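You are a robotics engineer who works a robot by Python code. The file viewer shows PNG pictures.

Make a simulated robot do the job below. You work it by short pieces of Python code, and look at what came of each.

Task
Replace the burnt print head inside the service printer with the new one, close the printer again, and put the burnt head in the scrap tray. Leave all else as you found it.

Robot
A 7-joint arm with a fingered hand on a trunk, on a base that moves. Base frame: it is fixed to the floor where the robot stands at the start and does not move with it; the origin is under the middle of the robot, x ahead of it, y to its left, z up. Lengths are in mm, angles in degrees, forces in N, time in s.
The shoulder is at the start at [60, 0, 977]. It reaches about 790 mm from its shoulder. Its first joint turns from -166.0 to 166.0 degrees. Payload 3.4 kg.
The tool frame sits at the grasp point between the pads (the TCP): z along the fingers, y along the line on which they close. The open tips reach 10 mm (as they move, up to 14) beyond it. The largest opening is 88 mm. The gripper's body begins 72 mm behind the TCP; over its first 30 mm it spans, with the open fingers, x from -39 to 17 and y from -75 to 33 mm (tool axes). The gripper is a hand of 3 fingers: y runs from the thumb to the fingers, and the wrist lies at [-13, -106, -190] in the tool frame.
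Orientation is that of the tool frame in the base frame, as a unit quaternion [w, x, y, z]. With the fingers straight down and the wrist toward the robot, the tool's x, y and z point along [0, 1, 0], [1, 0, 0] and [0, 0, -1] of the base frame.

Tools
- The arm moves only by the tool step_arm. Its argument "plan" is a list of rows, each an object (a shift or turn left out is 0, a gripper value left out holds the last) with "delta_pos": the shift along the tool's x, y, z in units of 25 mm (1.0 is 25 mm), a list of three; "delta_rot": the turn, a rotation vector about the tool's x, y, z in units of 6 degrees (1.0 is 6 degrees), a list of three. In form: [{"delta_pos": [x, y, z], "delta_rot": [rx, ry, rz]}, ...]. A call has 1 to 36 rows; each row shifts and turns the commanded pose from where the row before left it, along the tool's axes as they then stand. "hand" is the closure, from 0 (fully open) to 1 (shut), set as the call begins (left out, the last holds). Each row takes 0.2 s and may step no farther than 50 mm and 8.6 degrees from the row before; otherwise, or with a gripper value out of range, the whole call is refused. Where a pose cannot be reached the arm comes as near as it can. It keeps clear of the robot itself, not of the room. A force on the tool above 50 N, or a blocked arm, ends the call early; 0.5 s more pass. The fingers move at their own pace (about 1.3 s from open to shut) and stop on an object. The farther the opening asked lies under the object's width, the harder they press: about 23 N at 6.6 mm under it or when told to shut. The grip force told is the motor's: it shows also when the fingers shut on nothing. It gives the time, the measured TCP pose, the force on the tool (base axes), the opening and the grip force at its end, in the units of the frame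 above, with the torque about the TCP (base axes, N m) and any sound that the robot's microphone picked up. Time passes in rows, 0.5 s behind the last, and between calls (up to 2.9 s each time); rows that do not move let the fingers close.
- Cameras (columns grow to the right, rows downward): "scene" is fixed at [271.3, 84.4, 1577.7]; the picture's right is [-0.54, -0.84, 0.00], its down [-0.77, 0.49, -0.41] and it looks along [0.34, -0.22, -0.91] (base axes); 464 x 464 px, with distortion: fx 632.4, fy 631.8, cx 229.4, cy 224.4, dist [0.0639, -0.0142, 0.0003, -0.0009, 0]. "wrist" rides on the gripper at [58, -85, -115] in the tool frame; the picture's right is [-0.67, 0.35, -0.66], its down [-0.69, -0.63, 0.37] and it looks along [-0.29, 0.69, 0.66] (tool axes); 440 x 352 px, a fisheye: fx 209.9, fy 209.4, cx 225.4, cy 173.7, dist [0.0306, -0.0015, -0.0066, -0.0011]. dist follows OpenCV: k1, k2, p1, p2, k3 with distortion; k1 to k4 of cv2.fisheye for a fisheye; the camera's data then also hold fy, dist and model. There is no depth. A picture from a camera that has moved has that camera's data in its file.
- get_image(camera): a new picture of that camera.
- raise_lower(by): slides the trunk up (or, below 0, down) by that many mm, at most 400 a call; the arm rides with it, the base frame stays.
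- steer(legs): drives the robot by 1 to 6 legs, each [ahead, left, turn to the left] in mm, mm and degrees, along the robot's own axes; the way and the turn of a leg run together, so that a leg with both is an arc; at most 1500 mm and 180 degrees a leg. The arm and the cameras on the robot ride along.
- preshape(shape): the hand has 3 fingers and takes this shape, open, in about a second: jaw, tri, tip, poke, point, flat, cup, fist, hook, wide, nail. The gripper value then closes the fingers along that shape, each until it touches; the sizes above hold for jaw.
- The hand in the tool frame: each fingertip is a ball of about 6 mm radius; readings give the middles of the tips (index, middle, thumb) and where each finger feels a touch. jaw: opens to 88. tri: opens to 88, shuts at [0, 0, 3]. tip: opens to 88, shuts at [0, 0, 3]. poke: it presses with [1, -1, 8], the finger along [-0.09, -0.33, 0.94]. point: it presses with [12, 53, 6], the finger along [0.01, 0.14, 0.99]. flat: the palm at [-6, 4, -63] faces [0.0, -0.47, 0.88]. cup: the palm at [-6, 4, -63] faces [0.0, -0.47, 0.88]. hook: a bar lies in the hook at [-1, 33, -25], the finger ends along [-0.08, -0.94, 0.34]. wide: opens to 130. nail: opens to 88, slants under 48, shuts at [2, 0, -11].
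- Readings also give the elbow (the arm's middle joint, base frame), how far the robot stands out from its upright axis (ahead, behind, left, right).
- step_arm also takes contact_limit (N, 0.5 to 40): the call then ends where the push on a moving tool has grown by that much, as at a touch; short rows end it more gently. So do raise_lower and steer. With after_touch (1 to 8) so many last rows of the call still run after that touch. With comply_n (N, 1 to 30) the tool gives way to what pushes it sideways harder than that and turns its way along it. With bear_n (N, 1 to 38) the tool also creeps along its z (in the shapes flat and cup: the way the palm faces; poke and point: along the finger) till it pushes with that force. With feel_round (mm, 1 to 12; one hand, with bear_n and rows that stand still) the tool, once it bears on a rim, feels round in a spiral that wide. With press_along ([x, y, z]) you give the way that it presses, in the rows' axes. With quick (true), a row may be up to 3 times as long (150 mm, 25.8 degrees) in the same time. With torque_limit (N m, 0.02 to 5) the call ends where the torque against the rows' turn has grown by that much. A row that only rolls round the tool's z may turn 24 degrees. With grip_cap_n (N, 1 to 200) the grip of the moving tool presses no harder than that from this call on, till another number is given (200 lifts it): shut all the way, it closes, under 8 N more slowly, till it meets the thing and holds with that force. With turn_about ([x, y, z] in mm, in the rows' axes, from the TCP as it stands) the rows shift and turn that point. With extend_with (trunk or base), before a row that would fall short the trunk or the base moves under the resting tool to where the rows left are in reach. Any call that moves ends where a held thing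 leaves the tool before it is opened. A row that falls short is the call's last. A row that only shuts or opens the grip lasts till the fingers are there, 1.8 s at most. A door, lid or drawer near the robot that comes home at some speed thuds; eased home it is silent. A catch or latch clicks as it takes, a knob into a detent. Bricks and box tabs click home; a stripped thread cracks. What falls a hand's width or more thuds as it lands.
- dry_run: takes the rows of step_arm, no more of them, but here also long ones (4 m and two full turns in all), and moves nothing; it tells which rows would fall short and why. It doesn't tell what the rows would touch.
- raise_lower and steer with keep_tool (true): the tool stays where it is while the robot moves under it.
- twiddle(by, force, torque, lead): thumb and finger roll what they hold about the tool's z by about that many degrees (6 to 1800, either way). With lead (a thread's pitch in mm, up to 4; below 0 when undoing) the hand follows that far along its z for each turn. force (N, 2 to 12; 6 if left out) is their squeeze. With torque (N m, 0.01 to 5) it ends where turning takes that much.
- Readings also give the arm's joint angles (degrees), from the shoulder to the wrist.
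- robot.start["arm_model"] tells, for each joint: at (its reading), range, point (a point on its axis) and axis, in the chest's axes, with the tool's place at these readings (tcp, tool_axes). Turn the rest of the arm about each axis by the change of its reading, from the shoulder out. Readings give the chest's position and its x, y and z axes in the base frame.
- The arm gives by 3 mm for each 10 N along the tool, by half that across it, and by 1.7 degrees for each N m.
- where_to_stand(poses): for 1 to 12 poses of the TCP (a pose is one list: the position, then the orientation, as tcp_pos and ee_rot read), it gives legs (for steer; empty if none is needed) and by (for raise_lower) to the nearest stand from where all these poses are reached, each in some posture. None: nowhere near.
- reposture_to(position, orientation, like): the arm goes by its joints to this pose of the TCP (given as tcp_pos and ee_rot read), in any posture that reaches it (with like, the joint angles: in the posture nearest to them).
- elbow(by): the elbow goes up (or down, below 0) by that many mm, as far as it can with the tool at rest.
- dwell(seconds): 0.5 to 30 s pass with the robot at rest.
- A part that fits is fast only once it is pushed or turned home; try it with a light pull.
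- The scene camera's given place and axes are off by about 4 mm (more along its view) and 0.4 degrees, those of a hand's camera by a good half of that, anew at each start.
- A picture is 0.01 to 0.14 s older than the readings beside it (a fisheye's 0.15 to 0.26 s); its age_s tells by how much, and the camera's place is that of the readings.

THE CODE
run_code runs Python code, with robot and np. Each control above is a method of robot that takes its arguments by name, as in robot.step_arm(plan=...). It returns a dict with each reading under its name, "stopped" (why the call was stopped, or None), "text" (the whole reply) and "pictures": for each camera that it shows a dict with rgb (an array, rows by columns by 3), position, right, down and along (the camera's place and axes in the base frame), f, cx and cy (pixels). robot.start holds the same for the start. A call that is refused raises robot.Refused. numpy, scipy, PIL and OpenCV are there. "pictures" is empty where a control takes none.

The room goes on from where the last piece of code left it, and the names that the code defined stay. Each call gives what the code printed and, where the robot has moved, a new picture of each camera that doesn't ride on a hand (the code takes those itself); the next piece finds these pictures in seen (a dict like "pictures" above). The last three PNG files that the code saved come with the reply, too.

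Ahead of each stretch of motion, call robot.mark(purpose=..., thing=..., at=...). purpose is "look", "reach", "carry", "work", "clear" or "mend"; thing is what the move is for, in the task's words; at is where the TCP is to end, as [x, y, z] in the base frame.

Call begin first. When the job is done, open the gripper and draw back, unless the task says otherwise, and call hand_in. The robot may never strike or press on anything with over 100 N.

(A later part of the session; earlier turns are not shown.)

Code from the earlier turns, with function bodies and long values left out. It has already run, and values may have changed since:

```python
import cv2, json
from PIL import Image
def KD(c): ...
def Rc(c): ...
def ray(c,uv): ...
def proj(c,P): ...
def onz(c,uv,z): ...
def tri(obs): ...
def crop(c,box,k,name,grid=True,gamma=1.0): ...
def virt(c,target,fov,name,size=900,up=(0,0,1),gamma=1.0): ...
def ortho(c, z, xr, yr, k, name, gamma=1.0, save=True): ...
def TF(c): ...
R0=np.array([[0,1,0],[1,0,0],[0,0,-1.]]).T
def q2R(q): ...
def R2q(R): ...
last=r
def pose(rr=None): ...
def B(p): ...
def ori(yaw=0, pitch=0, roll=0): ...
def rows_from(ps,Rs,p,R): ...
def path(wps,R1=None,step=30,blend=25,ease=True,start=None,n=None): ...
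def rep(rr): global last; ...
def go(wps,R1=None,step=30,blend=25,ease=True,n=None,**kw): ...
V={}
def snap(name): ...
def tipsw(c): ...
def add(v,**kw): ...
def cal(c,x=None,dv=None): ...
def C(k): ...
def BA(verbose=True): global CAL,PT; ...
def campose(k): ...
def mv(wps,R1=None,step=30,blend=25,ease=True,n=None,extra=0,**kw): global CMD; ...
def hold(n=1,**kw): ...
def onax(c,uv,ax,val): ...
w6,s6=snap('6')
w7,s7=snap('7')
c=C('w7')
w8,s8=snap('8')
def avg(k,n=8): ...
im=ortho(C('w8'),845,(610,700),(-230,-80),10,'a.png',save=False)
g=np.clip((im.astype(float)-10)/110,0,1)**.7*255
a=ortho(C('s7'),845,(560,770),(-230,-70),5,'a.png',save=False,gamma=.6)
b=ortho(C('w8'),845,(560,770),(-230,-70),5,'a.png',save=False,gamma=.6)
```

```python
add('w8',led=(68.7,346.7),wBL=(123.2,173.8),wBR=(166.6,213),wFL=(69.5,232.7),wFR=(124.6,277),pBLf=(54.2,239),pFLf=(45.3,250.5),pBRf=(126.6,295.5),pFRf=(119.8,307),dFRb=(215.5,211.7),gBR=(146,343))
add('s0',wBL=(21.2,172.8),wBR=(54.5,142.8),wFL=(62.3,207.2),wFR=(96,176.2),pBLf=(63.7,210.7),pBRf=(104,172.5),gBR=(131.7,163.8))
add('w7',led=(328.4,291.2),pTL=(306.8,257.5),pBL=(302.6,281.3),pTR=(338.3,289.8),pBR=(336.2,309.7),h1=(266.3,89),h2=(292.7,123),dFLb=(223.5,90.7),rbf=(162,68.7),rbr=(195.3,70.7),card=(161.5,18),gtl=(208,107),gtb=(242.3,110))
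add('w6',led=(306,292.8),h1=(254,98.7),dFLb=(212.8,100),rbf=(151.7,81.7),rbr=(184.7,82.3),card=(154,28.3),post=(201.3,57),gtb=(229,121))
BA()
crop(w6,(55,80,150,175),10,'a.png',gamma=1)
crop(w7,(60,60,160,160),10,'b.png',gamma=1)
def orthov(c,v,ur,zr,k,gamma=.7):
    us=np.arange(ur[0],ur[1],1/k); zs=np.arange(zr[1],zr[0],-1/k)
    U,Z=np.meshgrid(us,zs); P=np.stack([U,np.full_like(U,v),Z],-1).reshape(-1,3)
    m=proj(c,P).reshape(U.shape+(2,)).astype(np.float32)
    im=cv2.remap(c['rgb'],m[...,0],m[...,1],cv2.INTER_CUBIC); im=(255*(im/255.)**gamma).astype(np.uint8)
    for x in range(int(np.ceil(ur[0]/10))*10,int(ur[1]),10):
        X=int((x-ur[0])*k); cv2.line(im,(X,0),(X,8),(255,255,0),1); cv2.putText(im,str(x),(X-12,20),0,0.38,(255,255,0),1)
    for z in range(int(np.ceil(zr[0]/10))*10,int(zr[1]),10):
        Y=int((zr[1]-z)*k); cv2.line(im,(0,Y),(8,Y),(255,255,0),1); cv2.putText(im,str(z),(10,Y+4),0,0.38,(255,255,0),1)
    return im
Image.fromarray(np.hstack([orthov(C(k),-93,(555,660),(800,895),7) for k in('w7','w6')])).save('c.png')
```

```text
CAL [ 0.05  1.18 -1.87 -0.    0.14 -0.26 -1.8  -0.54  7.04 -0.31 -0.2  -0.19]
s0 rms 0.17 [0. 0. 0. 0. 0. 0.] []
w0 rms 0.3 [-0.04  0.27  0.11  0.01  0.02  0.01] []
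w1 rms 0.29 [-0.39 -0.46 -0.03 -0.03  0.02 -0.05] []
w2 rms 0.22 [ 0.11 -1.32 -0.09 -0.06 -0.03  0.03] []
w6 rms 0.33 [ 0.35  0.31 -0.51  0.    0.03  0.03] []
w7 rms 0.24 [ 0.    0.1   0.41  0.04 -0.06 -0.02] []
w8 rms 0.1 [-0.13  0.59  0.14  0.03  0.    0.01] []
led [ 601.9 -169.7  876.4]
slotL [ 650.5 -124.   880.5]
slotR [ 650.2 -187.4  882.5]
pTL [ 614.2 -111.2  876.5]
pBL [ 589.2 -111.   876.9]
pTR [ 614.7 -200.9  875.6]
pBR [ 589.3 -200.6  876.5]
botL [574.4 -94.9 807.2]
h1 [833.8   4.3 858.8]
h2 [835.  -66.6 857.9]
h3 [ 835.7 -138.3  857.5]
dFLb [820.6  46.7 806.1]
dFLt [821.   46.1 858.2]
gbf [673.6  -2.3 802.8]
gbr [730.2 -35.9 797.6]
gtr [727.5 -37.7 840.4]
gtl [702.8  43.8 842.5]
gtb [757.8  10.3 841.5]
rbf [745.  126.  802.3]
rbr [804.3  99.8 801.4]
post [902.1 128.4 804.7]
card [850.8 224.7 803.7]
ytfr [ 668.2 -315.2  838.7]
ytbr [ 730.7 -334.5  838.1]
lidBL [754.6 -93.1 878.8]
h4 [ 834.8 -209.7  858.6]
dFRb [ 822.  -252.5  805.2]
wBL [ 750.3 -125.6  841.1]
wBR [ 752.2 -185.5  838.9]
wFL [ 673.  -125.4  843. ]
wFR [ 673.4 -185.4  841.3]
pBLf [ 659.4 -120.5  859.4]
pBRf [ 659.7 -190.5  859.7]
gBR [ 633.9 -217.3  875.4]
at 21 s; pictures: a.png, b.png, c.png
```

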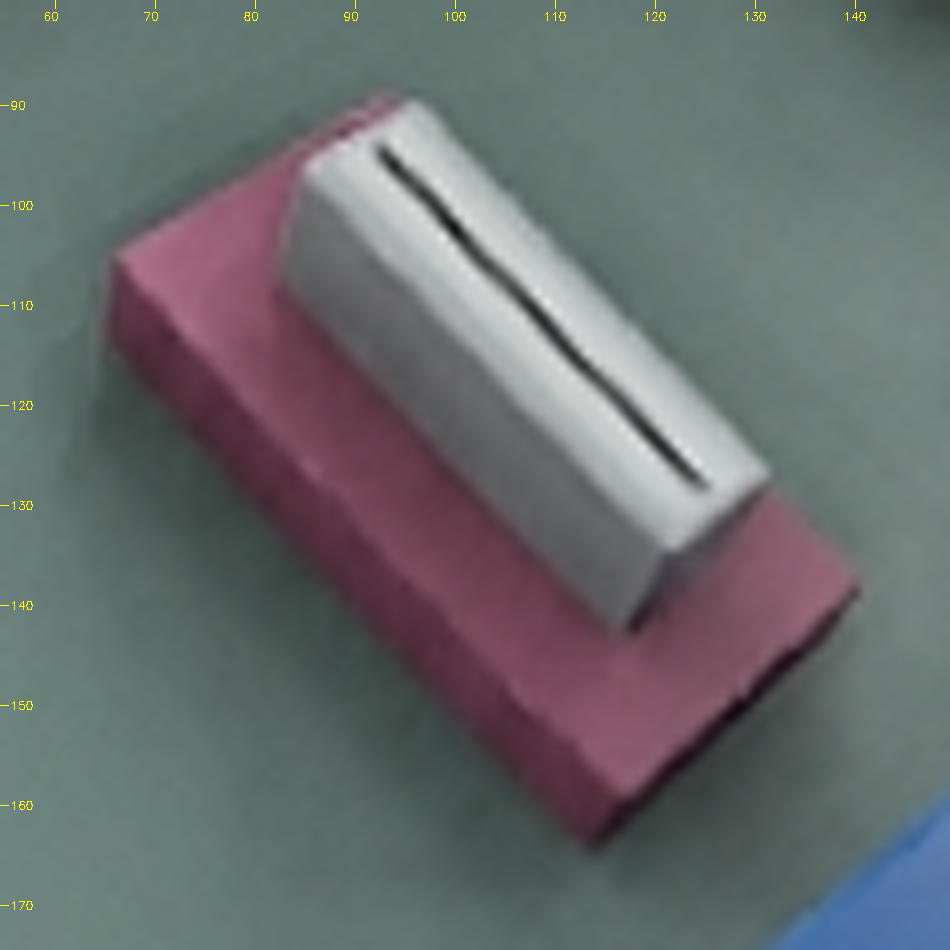

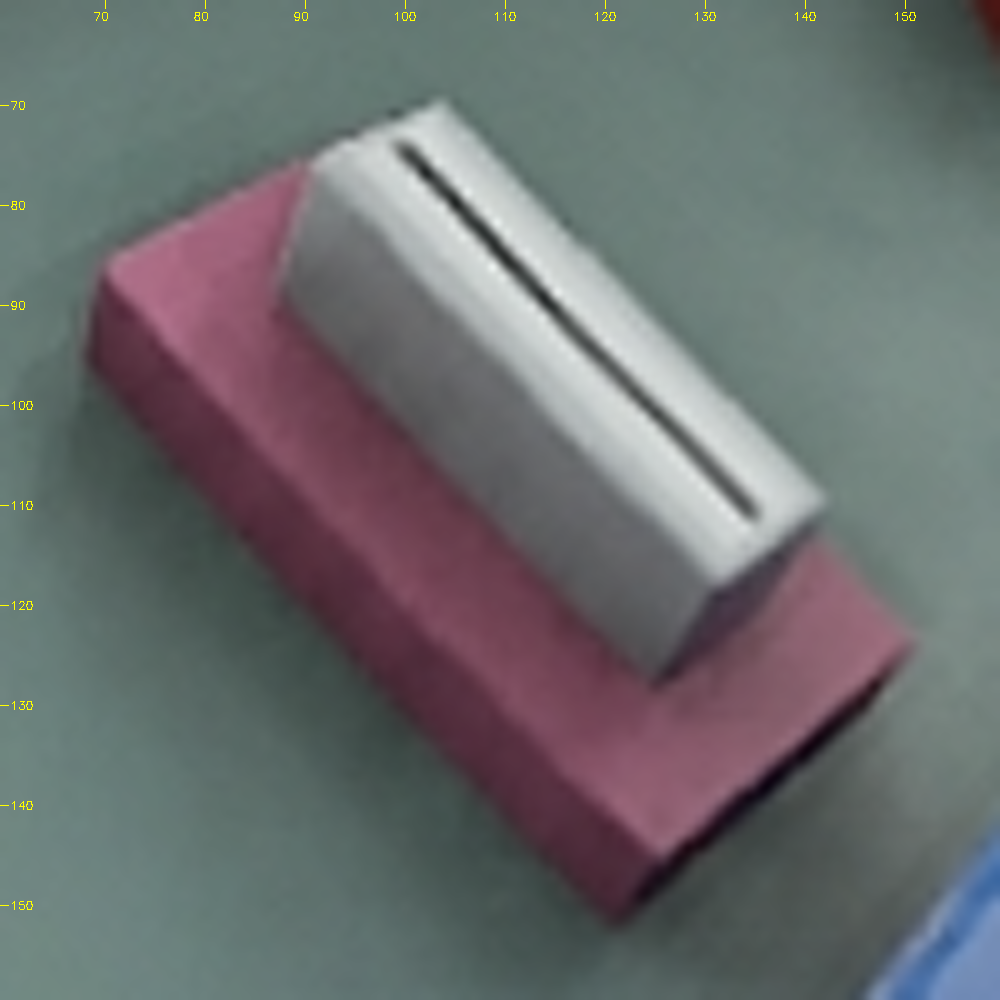

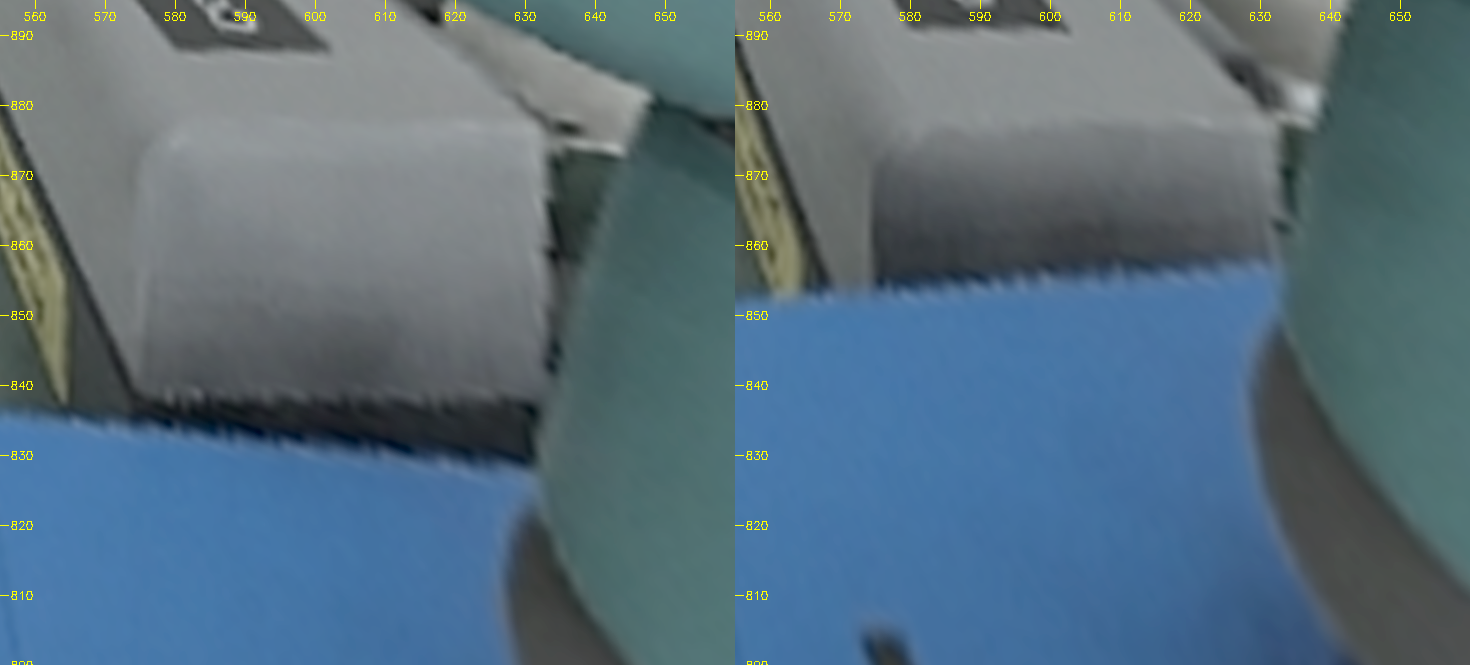

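```python
RG=ori(pitch=-3)
robot.mark(purpose='reach',thing='printer front shell',at=B([604.5,-154,867.5]))
mv([[640,-160,915],[604.5,-154,908],[604.5,-154,890]],RG,step=28,blend=15,hand=0.17)
w9,s9=snap('9')
p,R=pose(); print('tips',(p+np.array(last['fingertips'])@R.T).round(1), campose('w9'))
crop(w9,(80,100,340,340),4,'a.png',gamma=.8)
```

```text
T pos [ 601.7 -155.2  890.6] rot err [ 0.2 -2.7  0. ] F(T) [ 0.1  0.1 -0.1] Tq [ 0.02 -0.02  0.  ] w 72.8 ff 0.1 stopped None
    fingertips: [[4.6, 43.0, 4.1], [-8.6, 43.1, 3.0], [-0.2, -44.3, 1.6]]
    joint angles: [27.2, 15.3, -6.4, 108.6, 48.3, 30.2, -70.0]
    joints allow a turn about the tool's z of: [20.0, -110.0]
tips [[ 644.9 -150.6  888.6]
 [ 644.9 -163.8  889.6]
 [ 557.5 -155.4  886.9]] [ 603.8560439  -154.49090975  890.75594587]
at 23 s; pictures: scene, a.png
```

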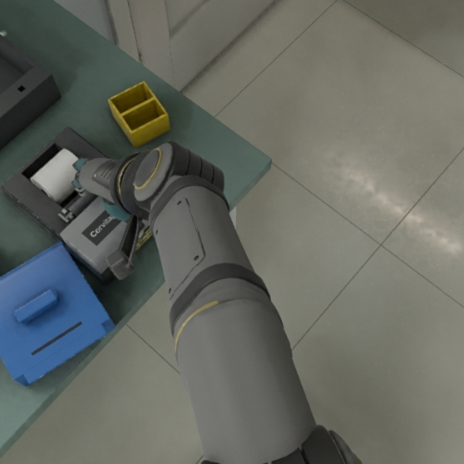

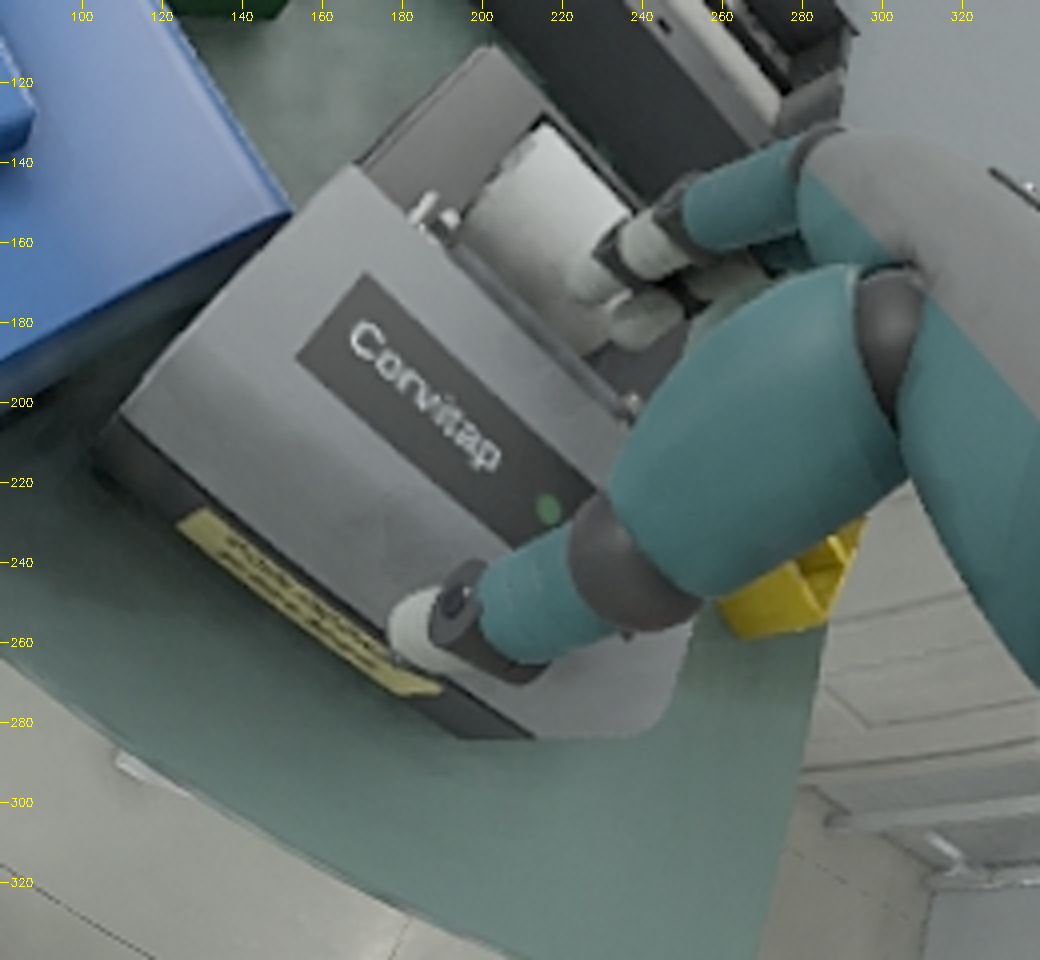

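```python
avg('w9',6)
def orthou(c,u,vr,zr,k,gamma=.7):
    vs=np.arange(vr[1],vr[0],-1/k); zs=np.arange(zr[1],zr[0],-1/k)
    Vv,Z=np.meshgrid(vs,zs); P=np.stack([np.full_like(Z,u),Vv,Z],-1).reshape(-1,3)
    m=proj(c,P).reshape(Z.shape+(2,)).astype(np.float32)
    im=cv2.remap(c['rgb'],m[...,0],m[...,1],cv2.INTER_LANCZOS4); return (255*(im/255.)**gamma).astype(np.uint8)
Image.fromarray(np.vstack([orthou(C(k),574,(-205,-105),(803,843),6) for k in('w9','w7','w1','w0','s0')])).save('a.png')
add('w9',led=(216.3,226.7),pTL=(171,167.3),pBL=(153.3,188.3),wBL=(215.3,127.3))
BA(False); print(campose('w9'))
```

```text
noise 2.364313073183893
CAL [-0.02  1.24 -2.03 -0.    0.14 -0.25 -1.79 -0.6   6.8  -0.32 -0.2  -0.2 ]
s0 rms 0.18 [0. 0. 0. 0. 0. 0.] []
w0 rms 0.3 [-0.03  0.29  0.11  0.01  0.02  0.01] []
w1 rms 0.29 [-0.35 -0.41 -0.03 -0.03  0.02 -0.05] []
w2 rms 0.21 [ 0.1  -1.2  -0.07 -0.06 -0.03  0.03] []
w6 rms 0.32 [ 0.35  0.34 -0.5   0.    0.03  0.03] []
w7 rms 0.24 [ 0.02  0.13  0.46  0.04 -0.06 -0.02] []
w8 rms 0.11 [-0.13  0.71  0.16  0.03  0.    0.01] []
w9 rms 0.1 [-0.04 -0.2  -0.08 -0.01  0.   -0.01] []
[ 603.63440346 -154.64418183  890.70619285]
at 23 s; pictures: a.png
```

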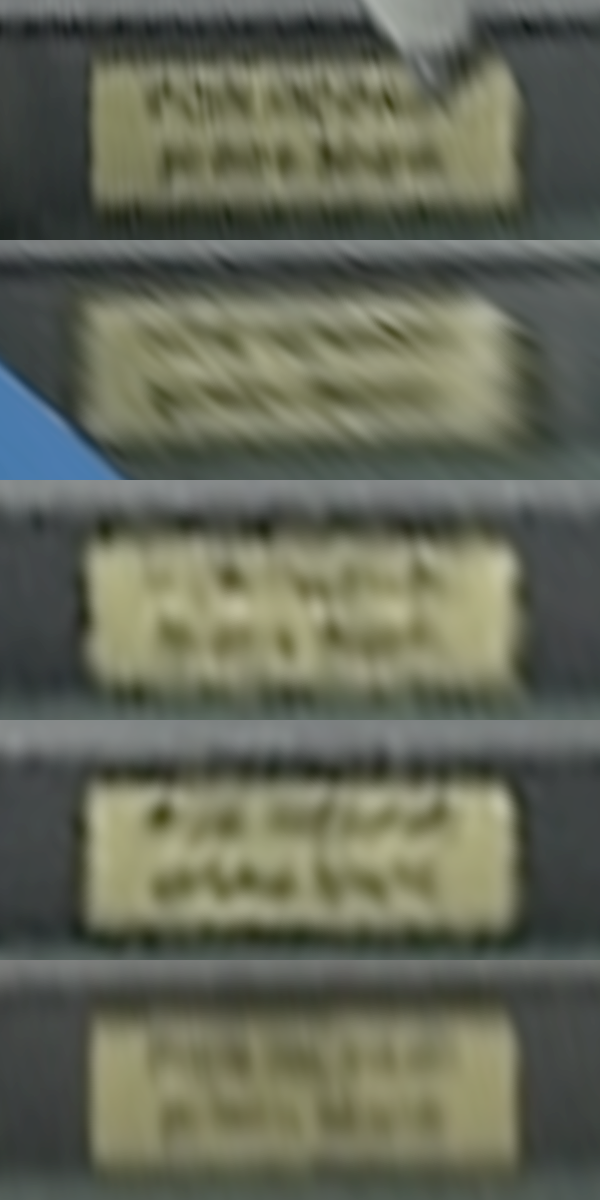

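```python
mv([[604.8,-154,867.5]],step=6,ease=False,contact_limit=3)
if not last['stopped']:
    hold(1,hand=1.0,grip_cap_n=16)
    wa,sa=snap('a')
    if last['finger_force']<10: hold(2)
    robot.mark(purpose='work',thing='printer front shell',at=B([604.8,-154,880]))
    mv([[604.8,-154,880]],step=4,ease=False,contact_limit=12)
wb,sb=snap('b')
crop(wb,(80,100,340,340),4,'a.png',gamma=.8)
```

```text
T pos [ 603.8 -155.2  868.2] rot err [ 0.2 -2.7  0. ] F(T) [-0.1 -0.2  0.5] Tq [-0.01  0.03 -0.01] w 72.8 ff 0.2 stopped None
    fingertips: [[4.6, 43.0, 4.1], [-8.6, 43.1, 3.0], [-0.2, -44.3, 1.6]]
    joint angles: [29.0, 17.9, -4.5, 109.7, 53.0, 27.7, -75.6]
    joints allow a turn about the tool's z of: [20.0, -120.0]
T pos [ 603.7 -155.2  868.1] rot err [ 0.1 -2.6 -0.1] F(T) [-2.2  0.7  0.7] Tq [ 0.    0.07 -0.01] w 52.7 ff 16.4 stopped None
    mean force: [-0.36, 0.0, -0.01]
    fingertips: [[5.1, 34.3, 3.6], [-8.8, 34.0, 3.3], [0.5, -32.1, 2.8]]
    touch: [[4.8, 29.8, 3.4], [-8.8, 29.9, 2.7], [-0.1, -29.3, 2.7]]
    joint angles: [28.8, 18.0, -4.6, 109.6, 52.7, 27.7, -75.2]
    joints allow a turn about the tool's z of: [20.0, -120.0]
T pos [ 604.8 -156.7  879.7] rot err [ 0.1 -2.6  0. ] F(T) [ 0.1  0.3 -1.4] Tq [0.   0.   0.01] w 50.7 ff 16.5 stopped None
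    fingertips: [[4.7, 34.1, 2.8], [-8.8, 34.0, 3.3], [0.0, -31.8, 2.0]]
    touch: [[5.5, 31.4, 3.1], [-8.4, 30.9, 3.4], [0.2, -27.9, 2.7]]
    joint angles: [28.0, 16.7, -5.6, 108.8, 50.2, 29.2, -72.3]
    joints allow a turn about the tool's z of: [20.0, -120.0]
    heard: pop
at 28 s; pictures: scene, a.png
```

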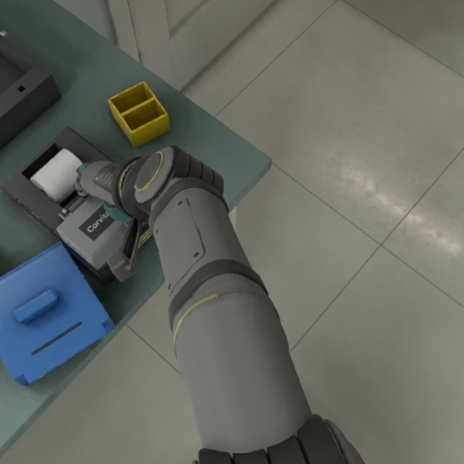

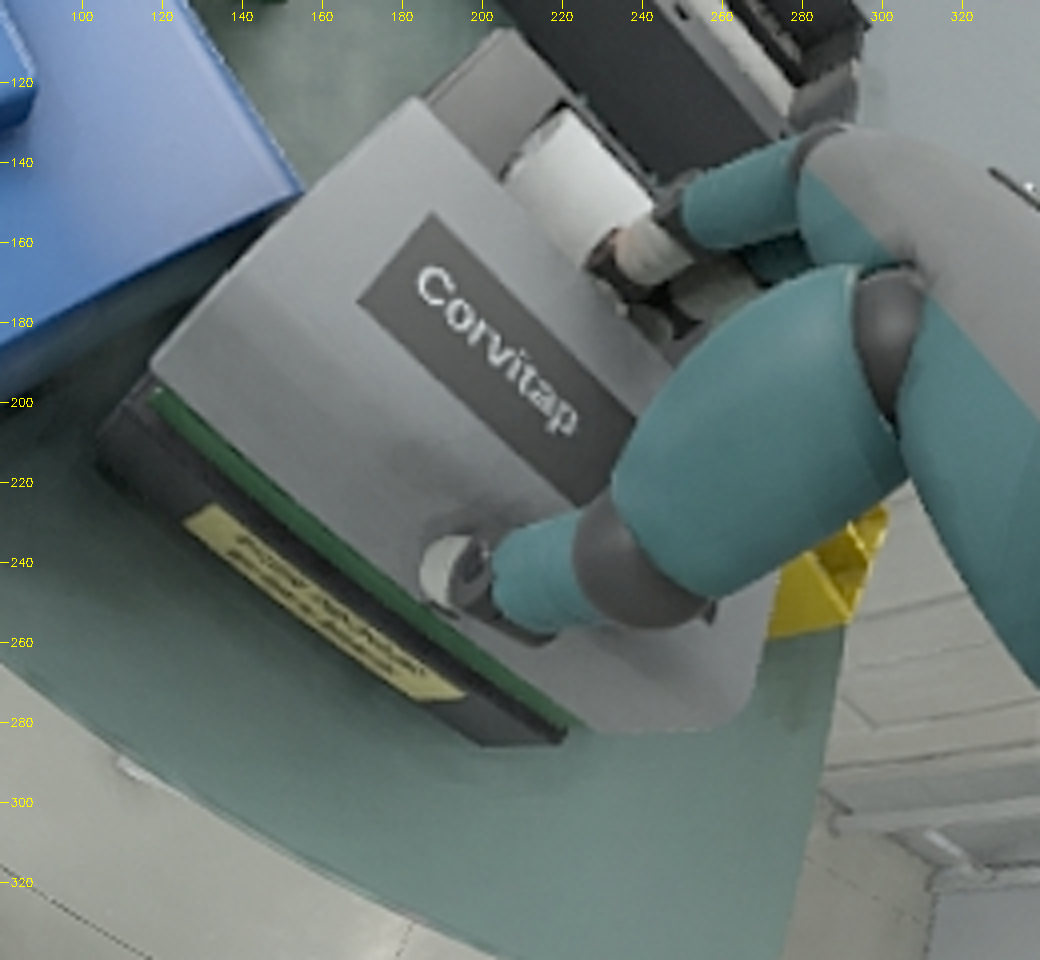

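```python
print('table right edge',onz(C('s0'),[(270.5,160),(180,92)],803).round(),'yellow',onz(C('s0'),[(135.5,147),(169.7,129)],803).round())
robot.mark(purpose='carry',thing='printer front shell',at=B([590,-298,832]))
mv([[604.8,-154,908]],step=5,ease=False,contact_limit=6)
if not last['stopped']:
    mv([[604.8,-154,930],[590,-298,930],[590,-298,850]],step=24,blend=22)
wc,sc=snap('c')
crop(wc,(0,0,440,352),3,'a.png',gamma=.8)
crop(sc,(30,130,230,300),6,'b.png',gamma=.7)
```

```text
table right edge [[ 528. -369.  803.]
 [ 699. -371.  803.]] yellow [[ 684. -263.  803.]
 [ 668. -315.  803.]]
T pos [ 602.9 -155.7  907.9] rot err [ 0.1 -2.6  0. ] F(T) [-0.9 -0.6 -1. ] Tq [ 0.   -0.03 -0.02] w 50.7 ff 15.4 stopped None
    fingertips: [[4.7, 34.1, 2.8], [-8.8, 34.0, 3.3], [0.0, -31.8, 2.0]]
    touch: [[5.7, 30.6, 2.4], [-8.7, 31.5, 3.1], [0.2, -28.0, 1.6]]
    joint angles: [26.3, 13.9, -7.5, 106.7, 44.7, 32.7, -65.8]
    joints allow a turn about the tool's z of: [20.0, -110.0]
T pos [ 589.8 -300.7  850.8] rot err [-0.1 -3.   0.1] F(T) [ 0.2  0.2 -0.4] Tq [-0.02  0.02 -0.02] w 50.5 ff 16.5 stopped None
    fingertips: [[4.7, 34.1, 2.8], [-8.8, 34.0, 3.3], [0.0, -31.8, 2.0]]
    touch: [[5.0, 30.7, 2.8], [-8.9, 30.7, 3.1], [-0.4, -27.1, 2.2]]
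    joint angles: [41.8, 36.3, -9.9, 85.4, 55.1, 43.6, -85.2]
    joints allow a turn about the tool's z of: [150.0, -60.0]
at 33 s; pictures: scene, a.png, b.png
```

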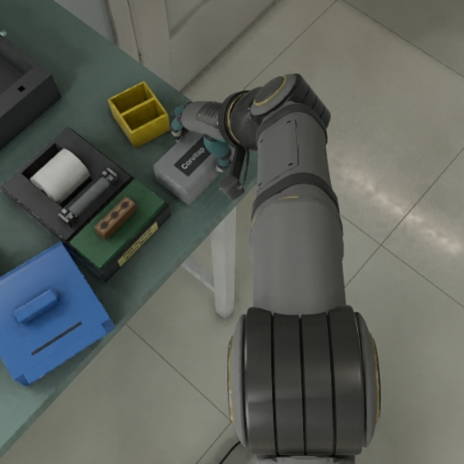

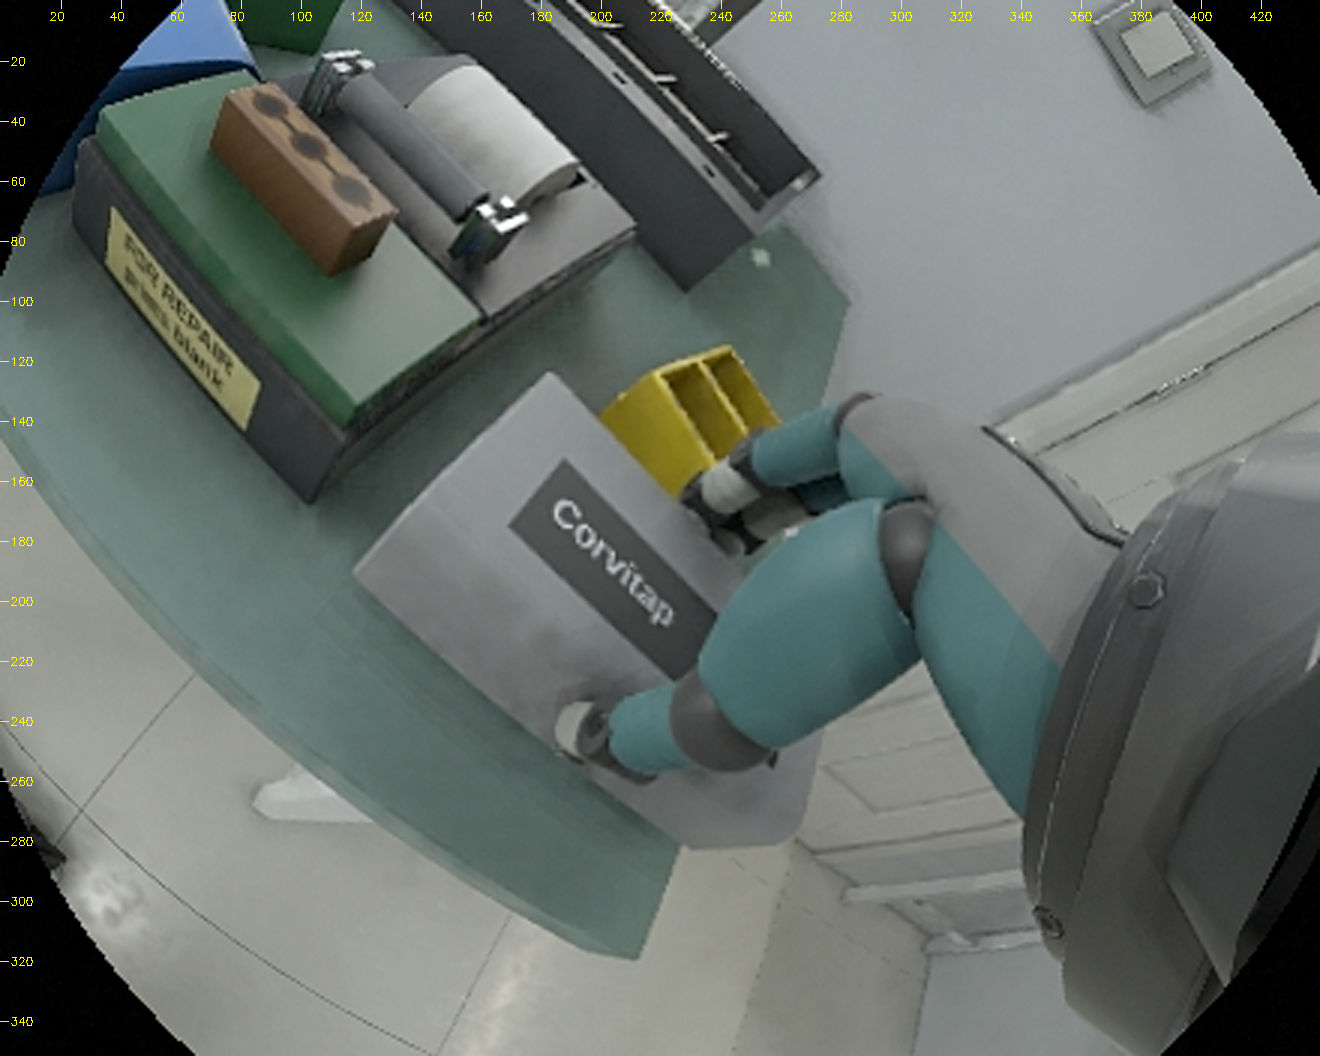

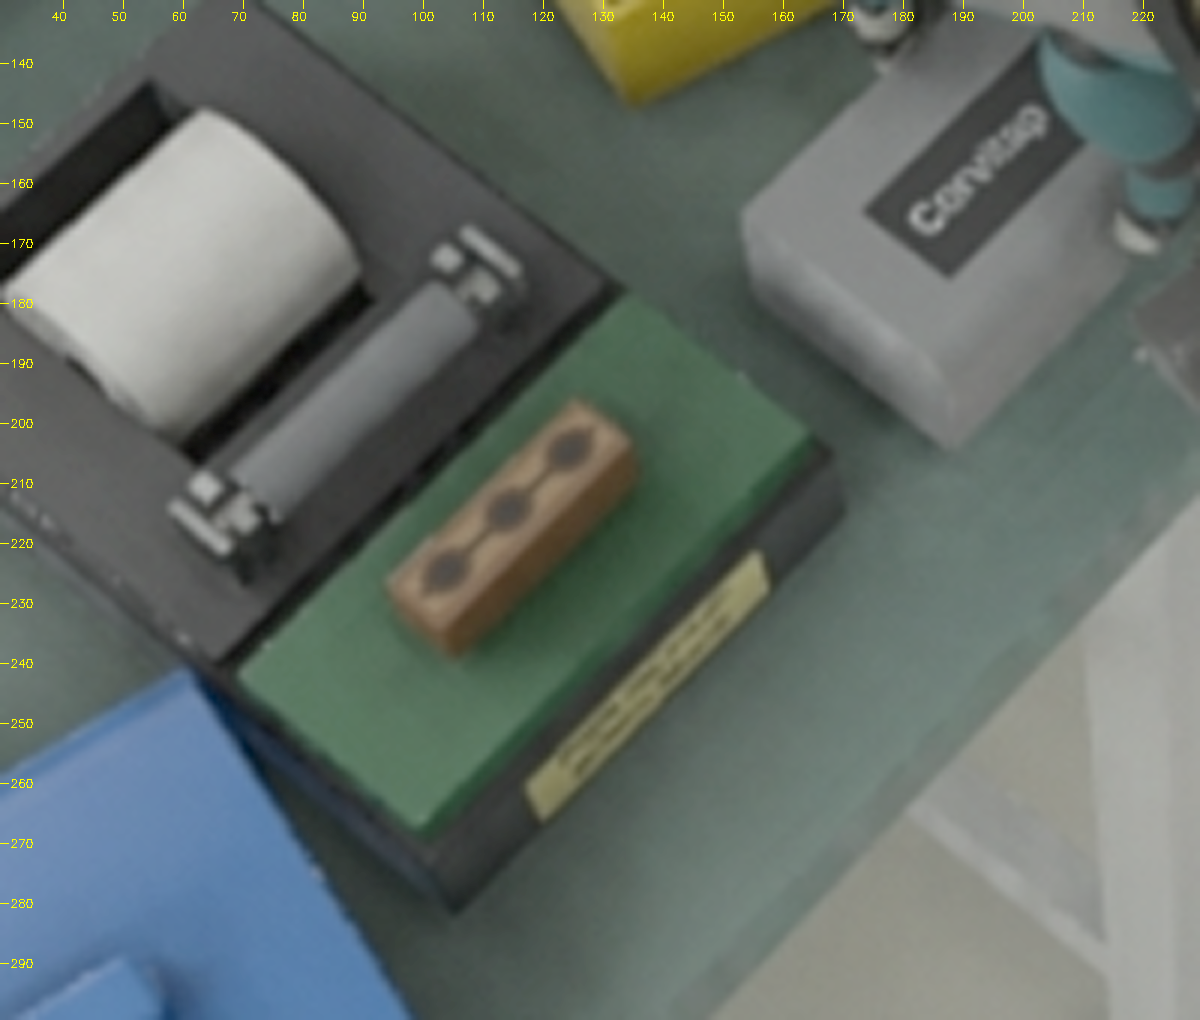

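```python
mv([[590,-297,826]],step=5,ease=False,contact_limit=3)
wd,sd=snap('d'); avg('sd',5); avg('wd',4)
print(campose('wd'))
crop(V['wc'],(20,0,190,175),7,'a.png',gamma=.8)
crop(V['sd'],(60,165,180,285),10,'b.png',gamma=.7)
```

```text
T pos [ 588.7 -300.2  830.8] rot err [-0.1 -3.   0.1] F(T) [ 0.1 -0.   1.9] Tq [-0.02  0.03  0.  ] w 50.1 ff 15.9 stopped stopped in row 5: the force on the tool changed by as much as was asked; the commanded pose now lies on the row's line, as far along as the tool got
    fingertips: [[4.7, 34.1, 2.8], [-10.8, 33.3, 2.6], [1.1, -32.3, 2.1]]
    touch: [[5.1, 31.0, 2.7], [-10.4, 31.4, 2.1], [1.2, -27.4, 2.0]]
    joint angles: [42.7, 38.2, -8.6, 86.1, 56.8, 41.7, -87.9]
    joints allow a turn about the tool's z of: [150.0, -60.0]
    stopped in row 5: the force on the tool changed by as much as was asked; the commanded pose now lies on the row's line, as far along as the tool got
noise 0.6631018925031402
noise 4.412279963520331
[ 590.50636795 -299.18221279  830.58801144]
at 35 s; pictures: scene, a.png, b.png
```

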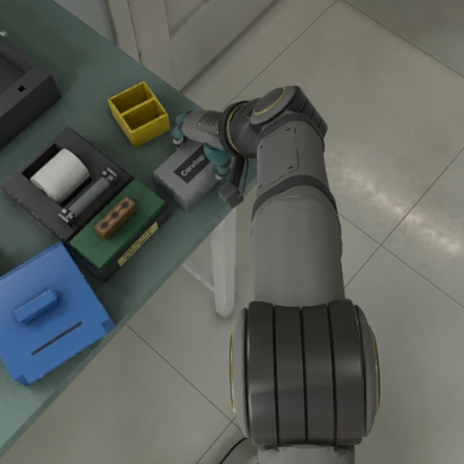

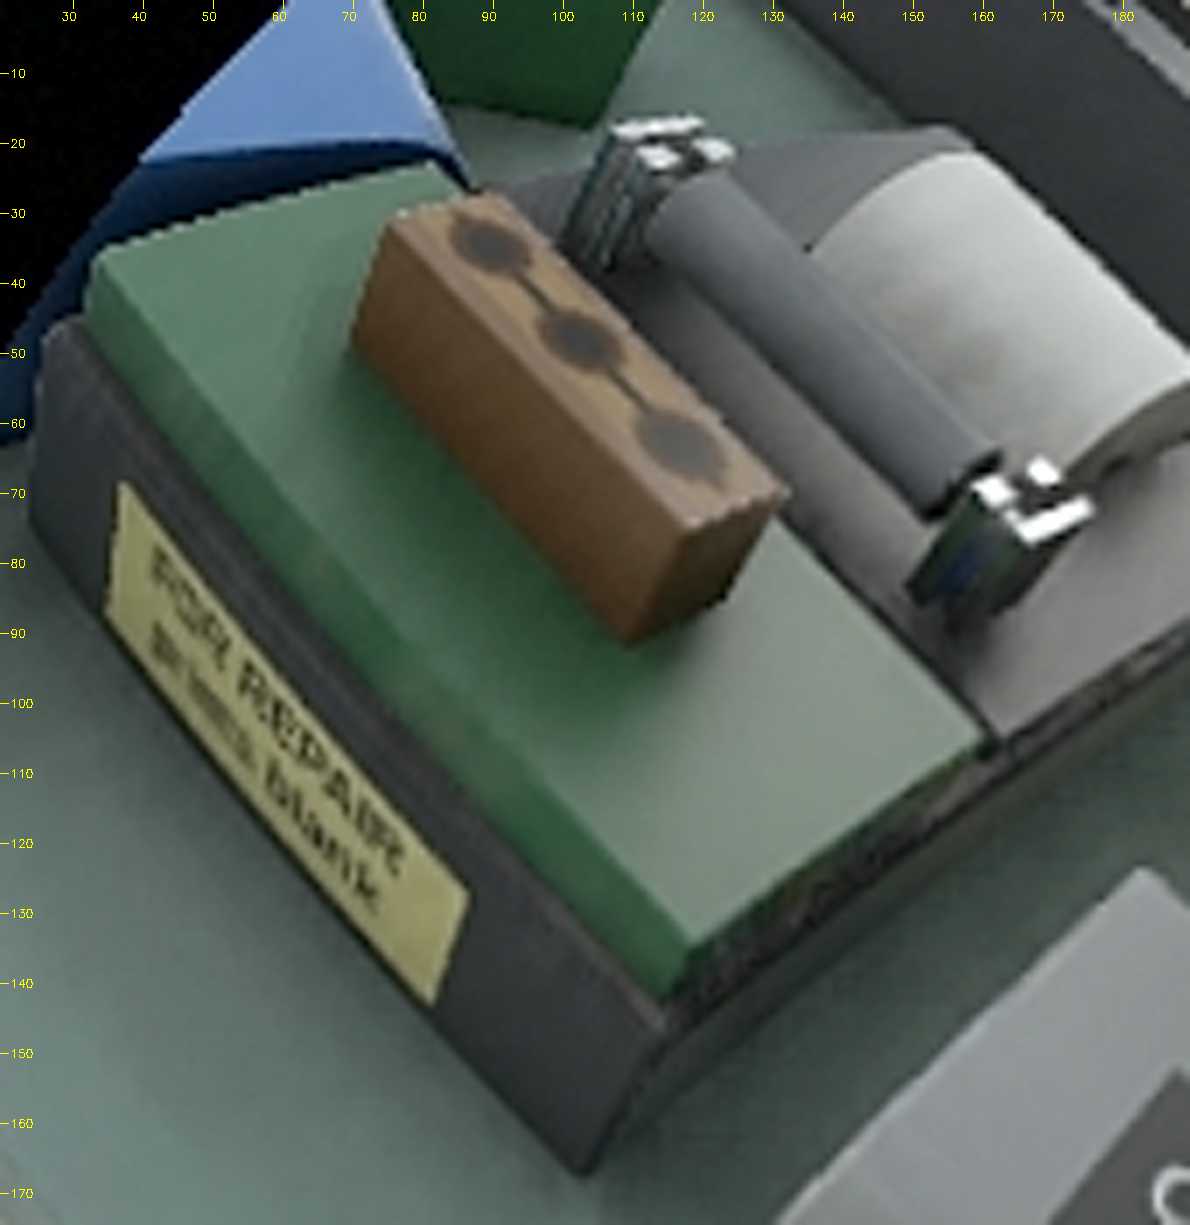

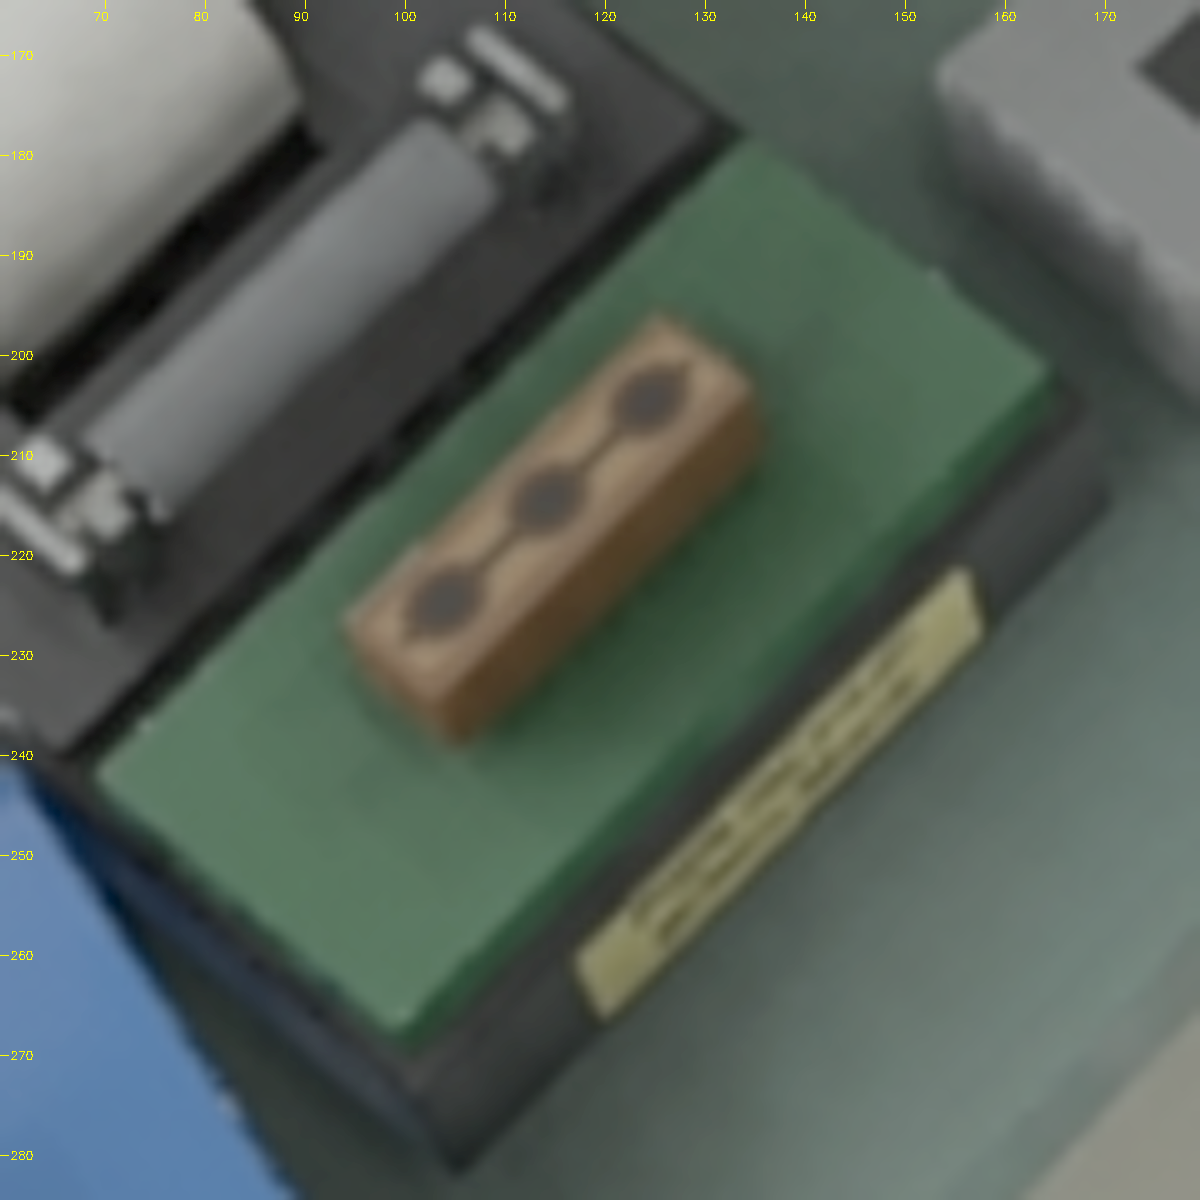

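```python
add('wc',b1=(89.7,34.5),b2=(102.7,48.2),b3=(117.3,63),oFL=(75,30.7),oBL=(90.5,27.2),oFR=(117.7,76),oBR=(132.8,70),oFLb=(69.5,48.7),oFRb=(109.5,92.2),bdFL=(33,36),bdFR=(118,135),bdBL=(81.3,22.3),bdBR=(161,105.7),lTL=(37,68),lTR=(86.7,127.2),lBR=(81.3,143.5),lBL=(34.5,87),pBRf=(168.3,66.5),pBLf=(121.3,20.7),h3=(206.5,25.7),h4=(236.3,57),dFRb=(228.7,97.3))
add('s0',b1=(103.7,224.7),b2=(114,214.3),b3=(124.5,204.3),oFL=(102.5,234.7),oBL=(93.5,226.7),oFR=(134.7,203),oBR=(125.5,195.5),oFLb=(105.5,239),oFRb=(136.2,208),bdFL=(99.3,268),bdFR=(164.3,201.3),bdBL=(69,241.7),bdBR=(134.3,178),lTL=(116.8,260.5),lTR=(156,221),lBR=(158,227.7),lBL=(120,266.7))
add('w6',nl1=(92.2,94),nl2=(125,128.3),nFL=(84.8,95.5),nBL=(96,89.2),nFR=(121.5,134.7),nBR=(131.7,126.5),nFRb=(117.3,143),nFLb=(82.3,107.5),kFL=(65.5,105.3),kFR=(117.3,159),kBR=(140.7,138),kFRb=(113.8,164.7))
add('w7',nl1=(99.3,73.7),nl2=(135.3,111.3),nFL=(90.7,75.7),nBL=(103.8,69.3),nFR=(131,118.7),nBR=(142.3,109.3),nFRb=(125.2,128.2),nFLb=(87,89.3),kFL=(69.7,86),kFR=(125.5,145.3),kBR=(151.3,124),kFRb=(121,152.3))
add('w1',nFL=(95.5,77.7),nBL=(101.7,75),nFR=(114,97.7),nBR=(119.7,94.3),nFRb=(112,103),kFL=(85,83.7),kFR=(110.7,110.7),kBR=(124.7,102),kFRb=(109,114.7))
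add('w0',nFL=(59.5,15.7),nBL=(63.7,13.3),nFR=(75.7,25.7),nBR=(80,23),kFL=(51.7,22.3),kFR=(73.3,35.5),kBR=(84.7,29.3),kFRb=(73,39.7))
BA(False)
for n in PT:
    if n[0] in 'bonkl' or n in('pBRf','pBLf','wFL','wFR','gBR'): print(n,PT[n].round(1))
ortho(C('w1'),835,(540,740),(180,380),4,'a.png')
ortho(C('w6'),835,(540,740),(180,380),4,'b.png')
```

```text
CAL [-0.45  0.97 -2.59 -0.08  0.14 -0.28 -1.92  0.    6.28 -0.34 -0.18 -0.12]
s0 rms 0.17 [0. 0. 0. 0. 0. 0.] []
w0 rms 0.32 [ 0.2   0.31  0.14  0.02  0.   -0.  ] []
w1 rms 0.28 [-0.49 -0.35  0.02 -0.05  0.01 -0.02] []
w2 rms 0.22 [ 0.07 -1.31 -0.06 -0.06 -0.03  0.01] []
w6 rms 0.24 [ 0.41  0.5  -0.43  0.01  0.03  0.02] []
w7 rms 0.21 [-0.06  0.21  0.54  0.04 -0.05 -0.02] []
w8 rms 0.13 [-0.33  0.72  0.24  0.03  0.01  0.  ] []
w9 rms 0.1 [-0.07 -0.26 -0.05 -0.01  0.   -0.01] []
wc rms 0.13 [ 0.16 -0.21 -0.31 -0.01  0.02  0.02] []
led [ 601.  -169.   876.8]
botL [573.8 -94.3 807.3]
lidBL [754.1 -92.6 878.7]
wFL [ 672.  -124.8  843.7]
wFR [ 672.4 -184.7  841.9]
pBLf [ 658.4 -119.8  860.2]
pBRf [ 658.6 -189.6  860.6]
gBR [ 632.9 -216.6  875.8]
b1 [ 605.1 -137.   866. ]
b2 [ 605.3 -154.9  865.8]
b3 [ 605.  -173.   866.3]
oFL [ 597.7 -127.   864.7]
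oBL [ 613.  -127.3  865. ]
oFR [ 597.3 -182.8  865.2]
oBR [ 613.1 -182.9  865.2]
oFLb [ 597.5 -128.   847.9]
oFRb [ 597.6 -182.8  848.3]
bdFL [577.6 -96.7 847. ]
bdFR [ 577.8 -213.1  847.4]
bdBL [629.4 -96.7 847.9]
bdBR [ 631.1 -213.5  845.7]
lTL [ 573.7 -119.6  831.2]
lTR [ 573.4 -190.4  832.3]
lBR [ 573.1 -190.5  810.2]
lBL [ 573.1 -119.6  809.7]
nl1 [631.5 135.  834.3]
nl2 [633.   86.  832.8]
nFL [625.9 139.4 831.1]
nBL [639.6 138.3 833.5]
nFR [627.4  84.  829. ]
nBR [642.1  84.1 830.7]
nFRb [626.6  83.5 814.3]
nFLb [625.2 138.  813.9]
kFL [612.3 149.8 814.9]
kFR [613.9  71.4 813.9]
kBR [652.5  71.3 813.9]
kFRb [612.7  71.  802.3]
at 35 s; pictures: a.png, b.png
```

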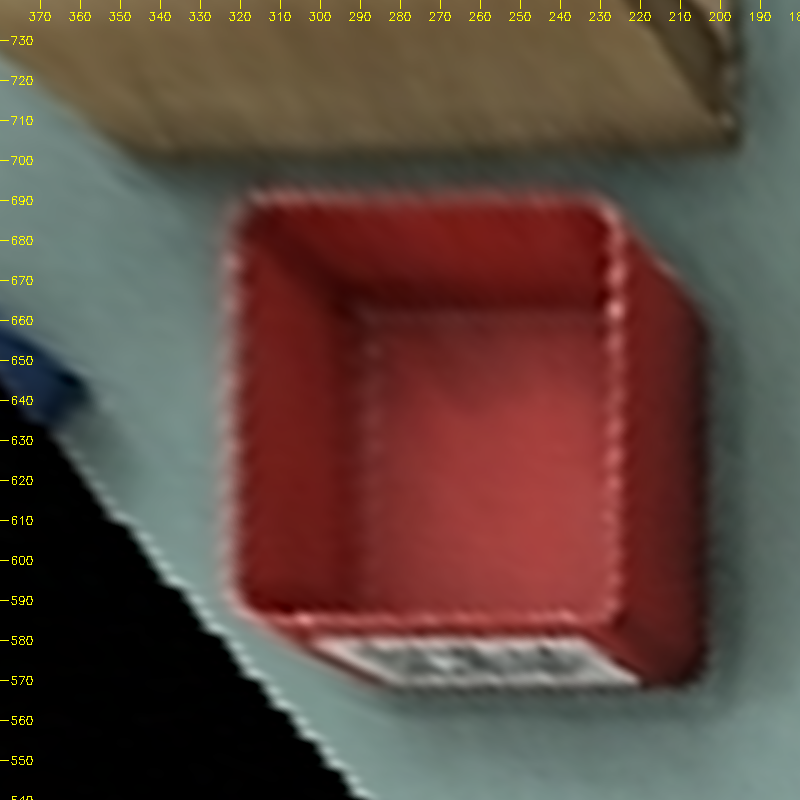

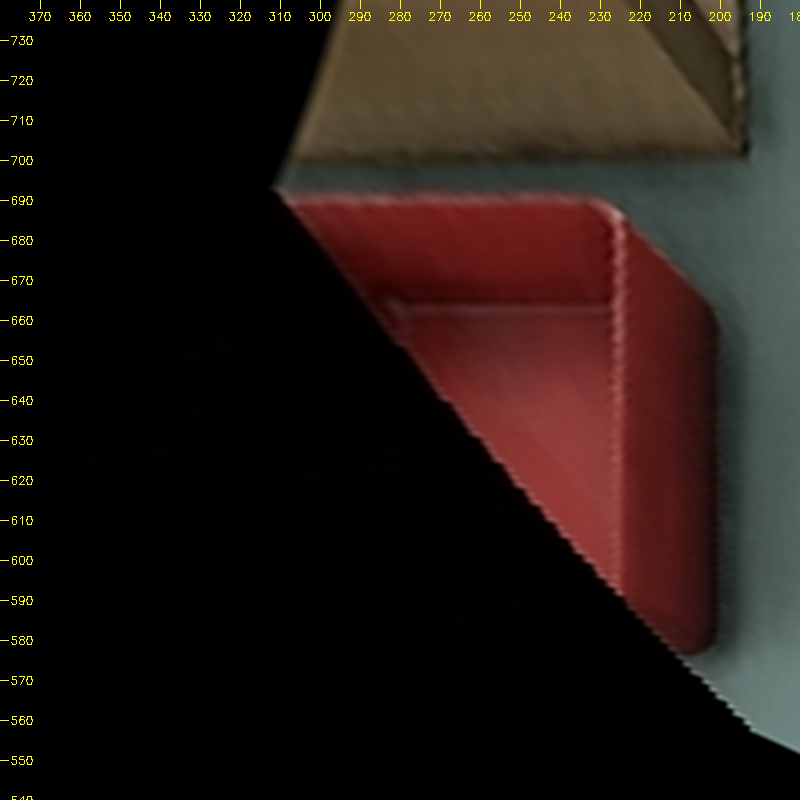

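```python
CMD=[np.array([590,-297,830.]),RG.copy()]
robot.mark(purpose='clear',thing='printer front shell',at=B([590,-297,865]))
rows=[{'delta_pos':[0,0,0]}]*3+path([[590,-297,865]],start=tuple(CMD),step=14)
rep(robot.step_arm(plan=rows,hand=0.18)); CMD[0]=np.array([590,-297,865.])
robot.mark(purpose='reach',thing='burnt print head',at=B([606.5,-154,860]))
mv([[592,-285,900],[606.5,-154,900],[606.5,-154,880]],R0,step=28,blend=20,hand=0.6)
we,se=snap('e')
print(campose('we'))
crop(we,(100,100,320,320),5,'a.png',gamma=.8)
```

```text
T pos [ 590.5 -298.7  866. ] rot err [-0.1 -3.   0.1] F(T) [-0.   0.6 -0.4] Tq [-0.    0.03  0.01] w 73.3 ff 0.1 stopped None
    fingertips: [[4.8, 42.5, 2.1], [-9.2, 42.6, 3.9], [-0.1, -43.0, 3.2]]
    joint angles: [41.4, 34.7, -10.4, 84.8, 53.3, 45.0, -82.7]
    joints allow a turn about the tool's z of: [150.0, -50.0]
T pos [ 605.9 -155.5  881.2] rot err [ 0.2 -0.   0. ] F(T) [0.  0.1 0.8] Tq [-0.02  0.02  0.02] w 34.5 ff 0.1 stopped None
    fingertips: [[4.6, 22.4, 2.5], [-8.8, 22.9, 3.4], [0.4, -24.3, 2.3]]
    joint angles: [24.3, 17.8, -8.9, 106.2, 44.5, 31.3, -65.7]
    joints allow a turn about the tool's z of: [20.0, -110.0]
[ 604.90103454 -154.70755557  880.33662571]
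at 40 s; pictures: scene, a.png
```

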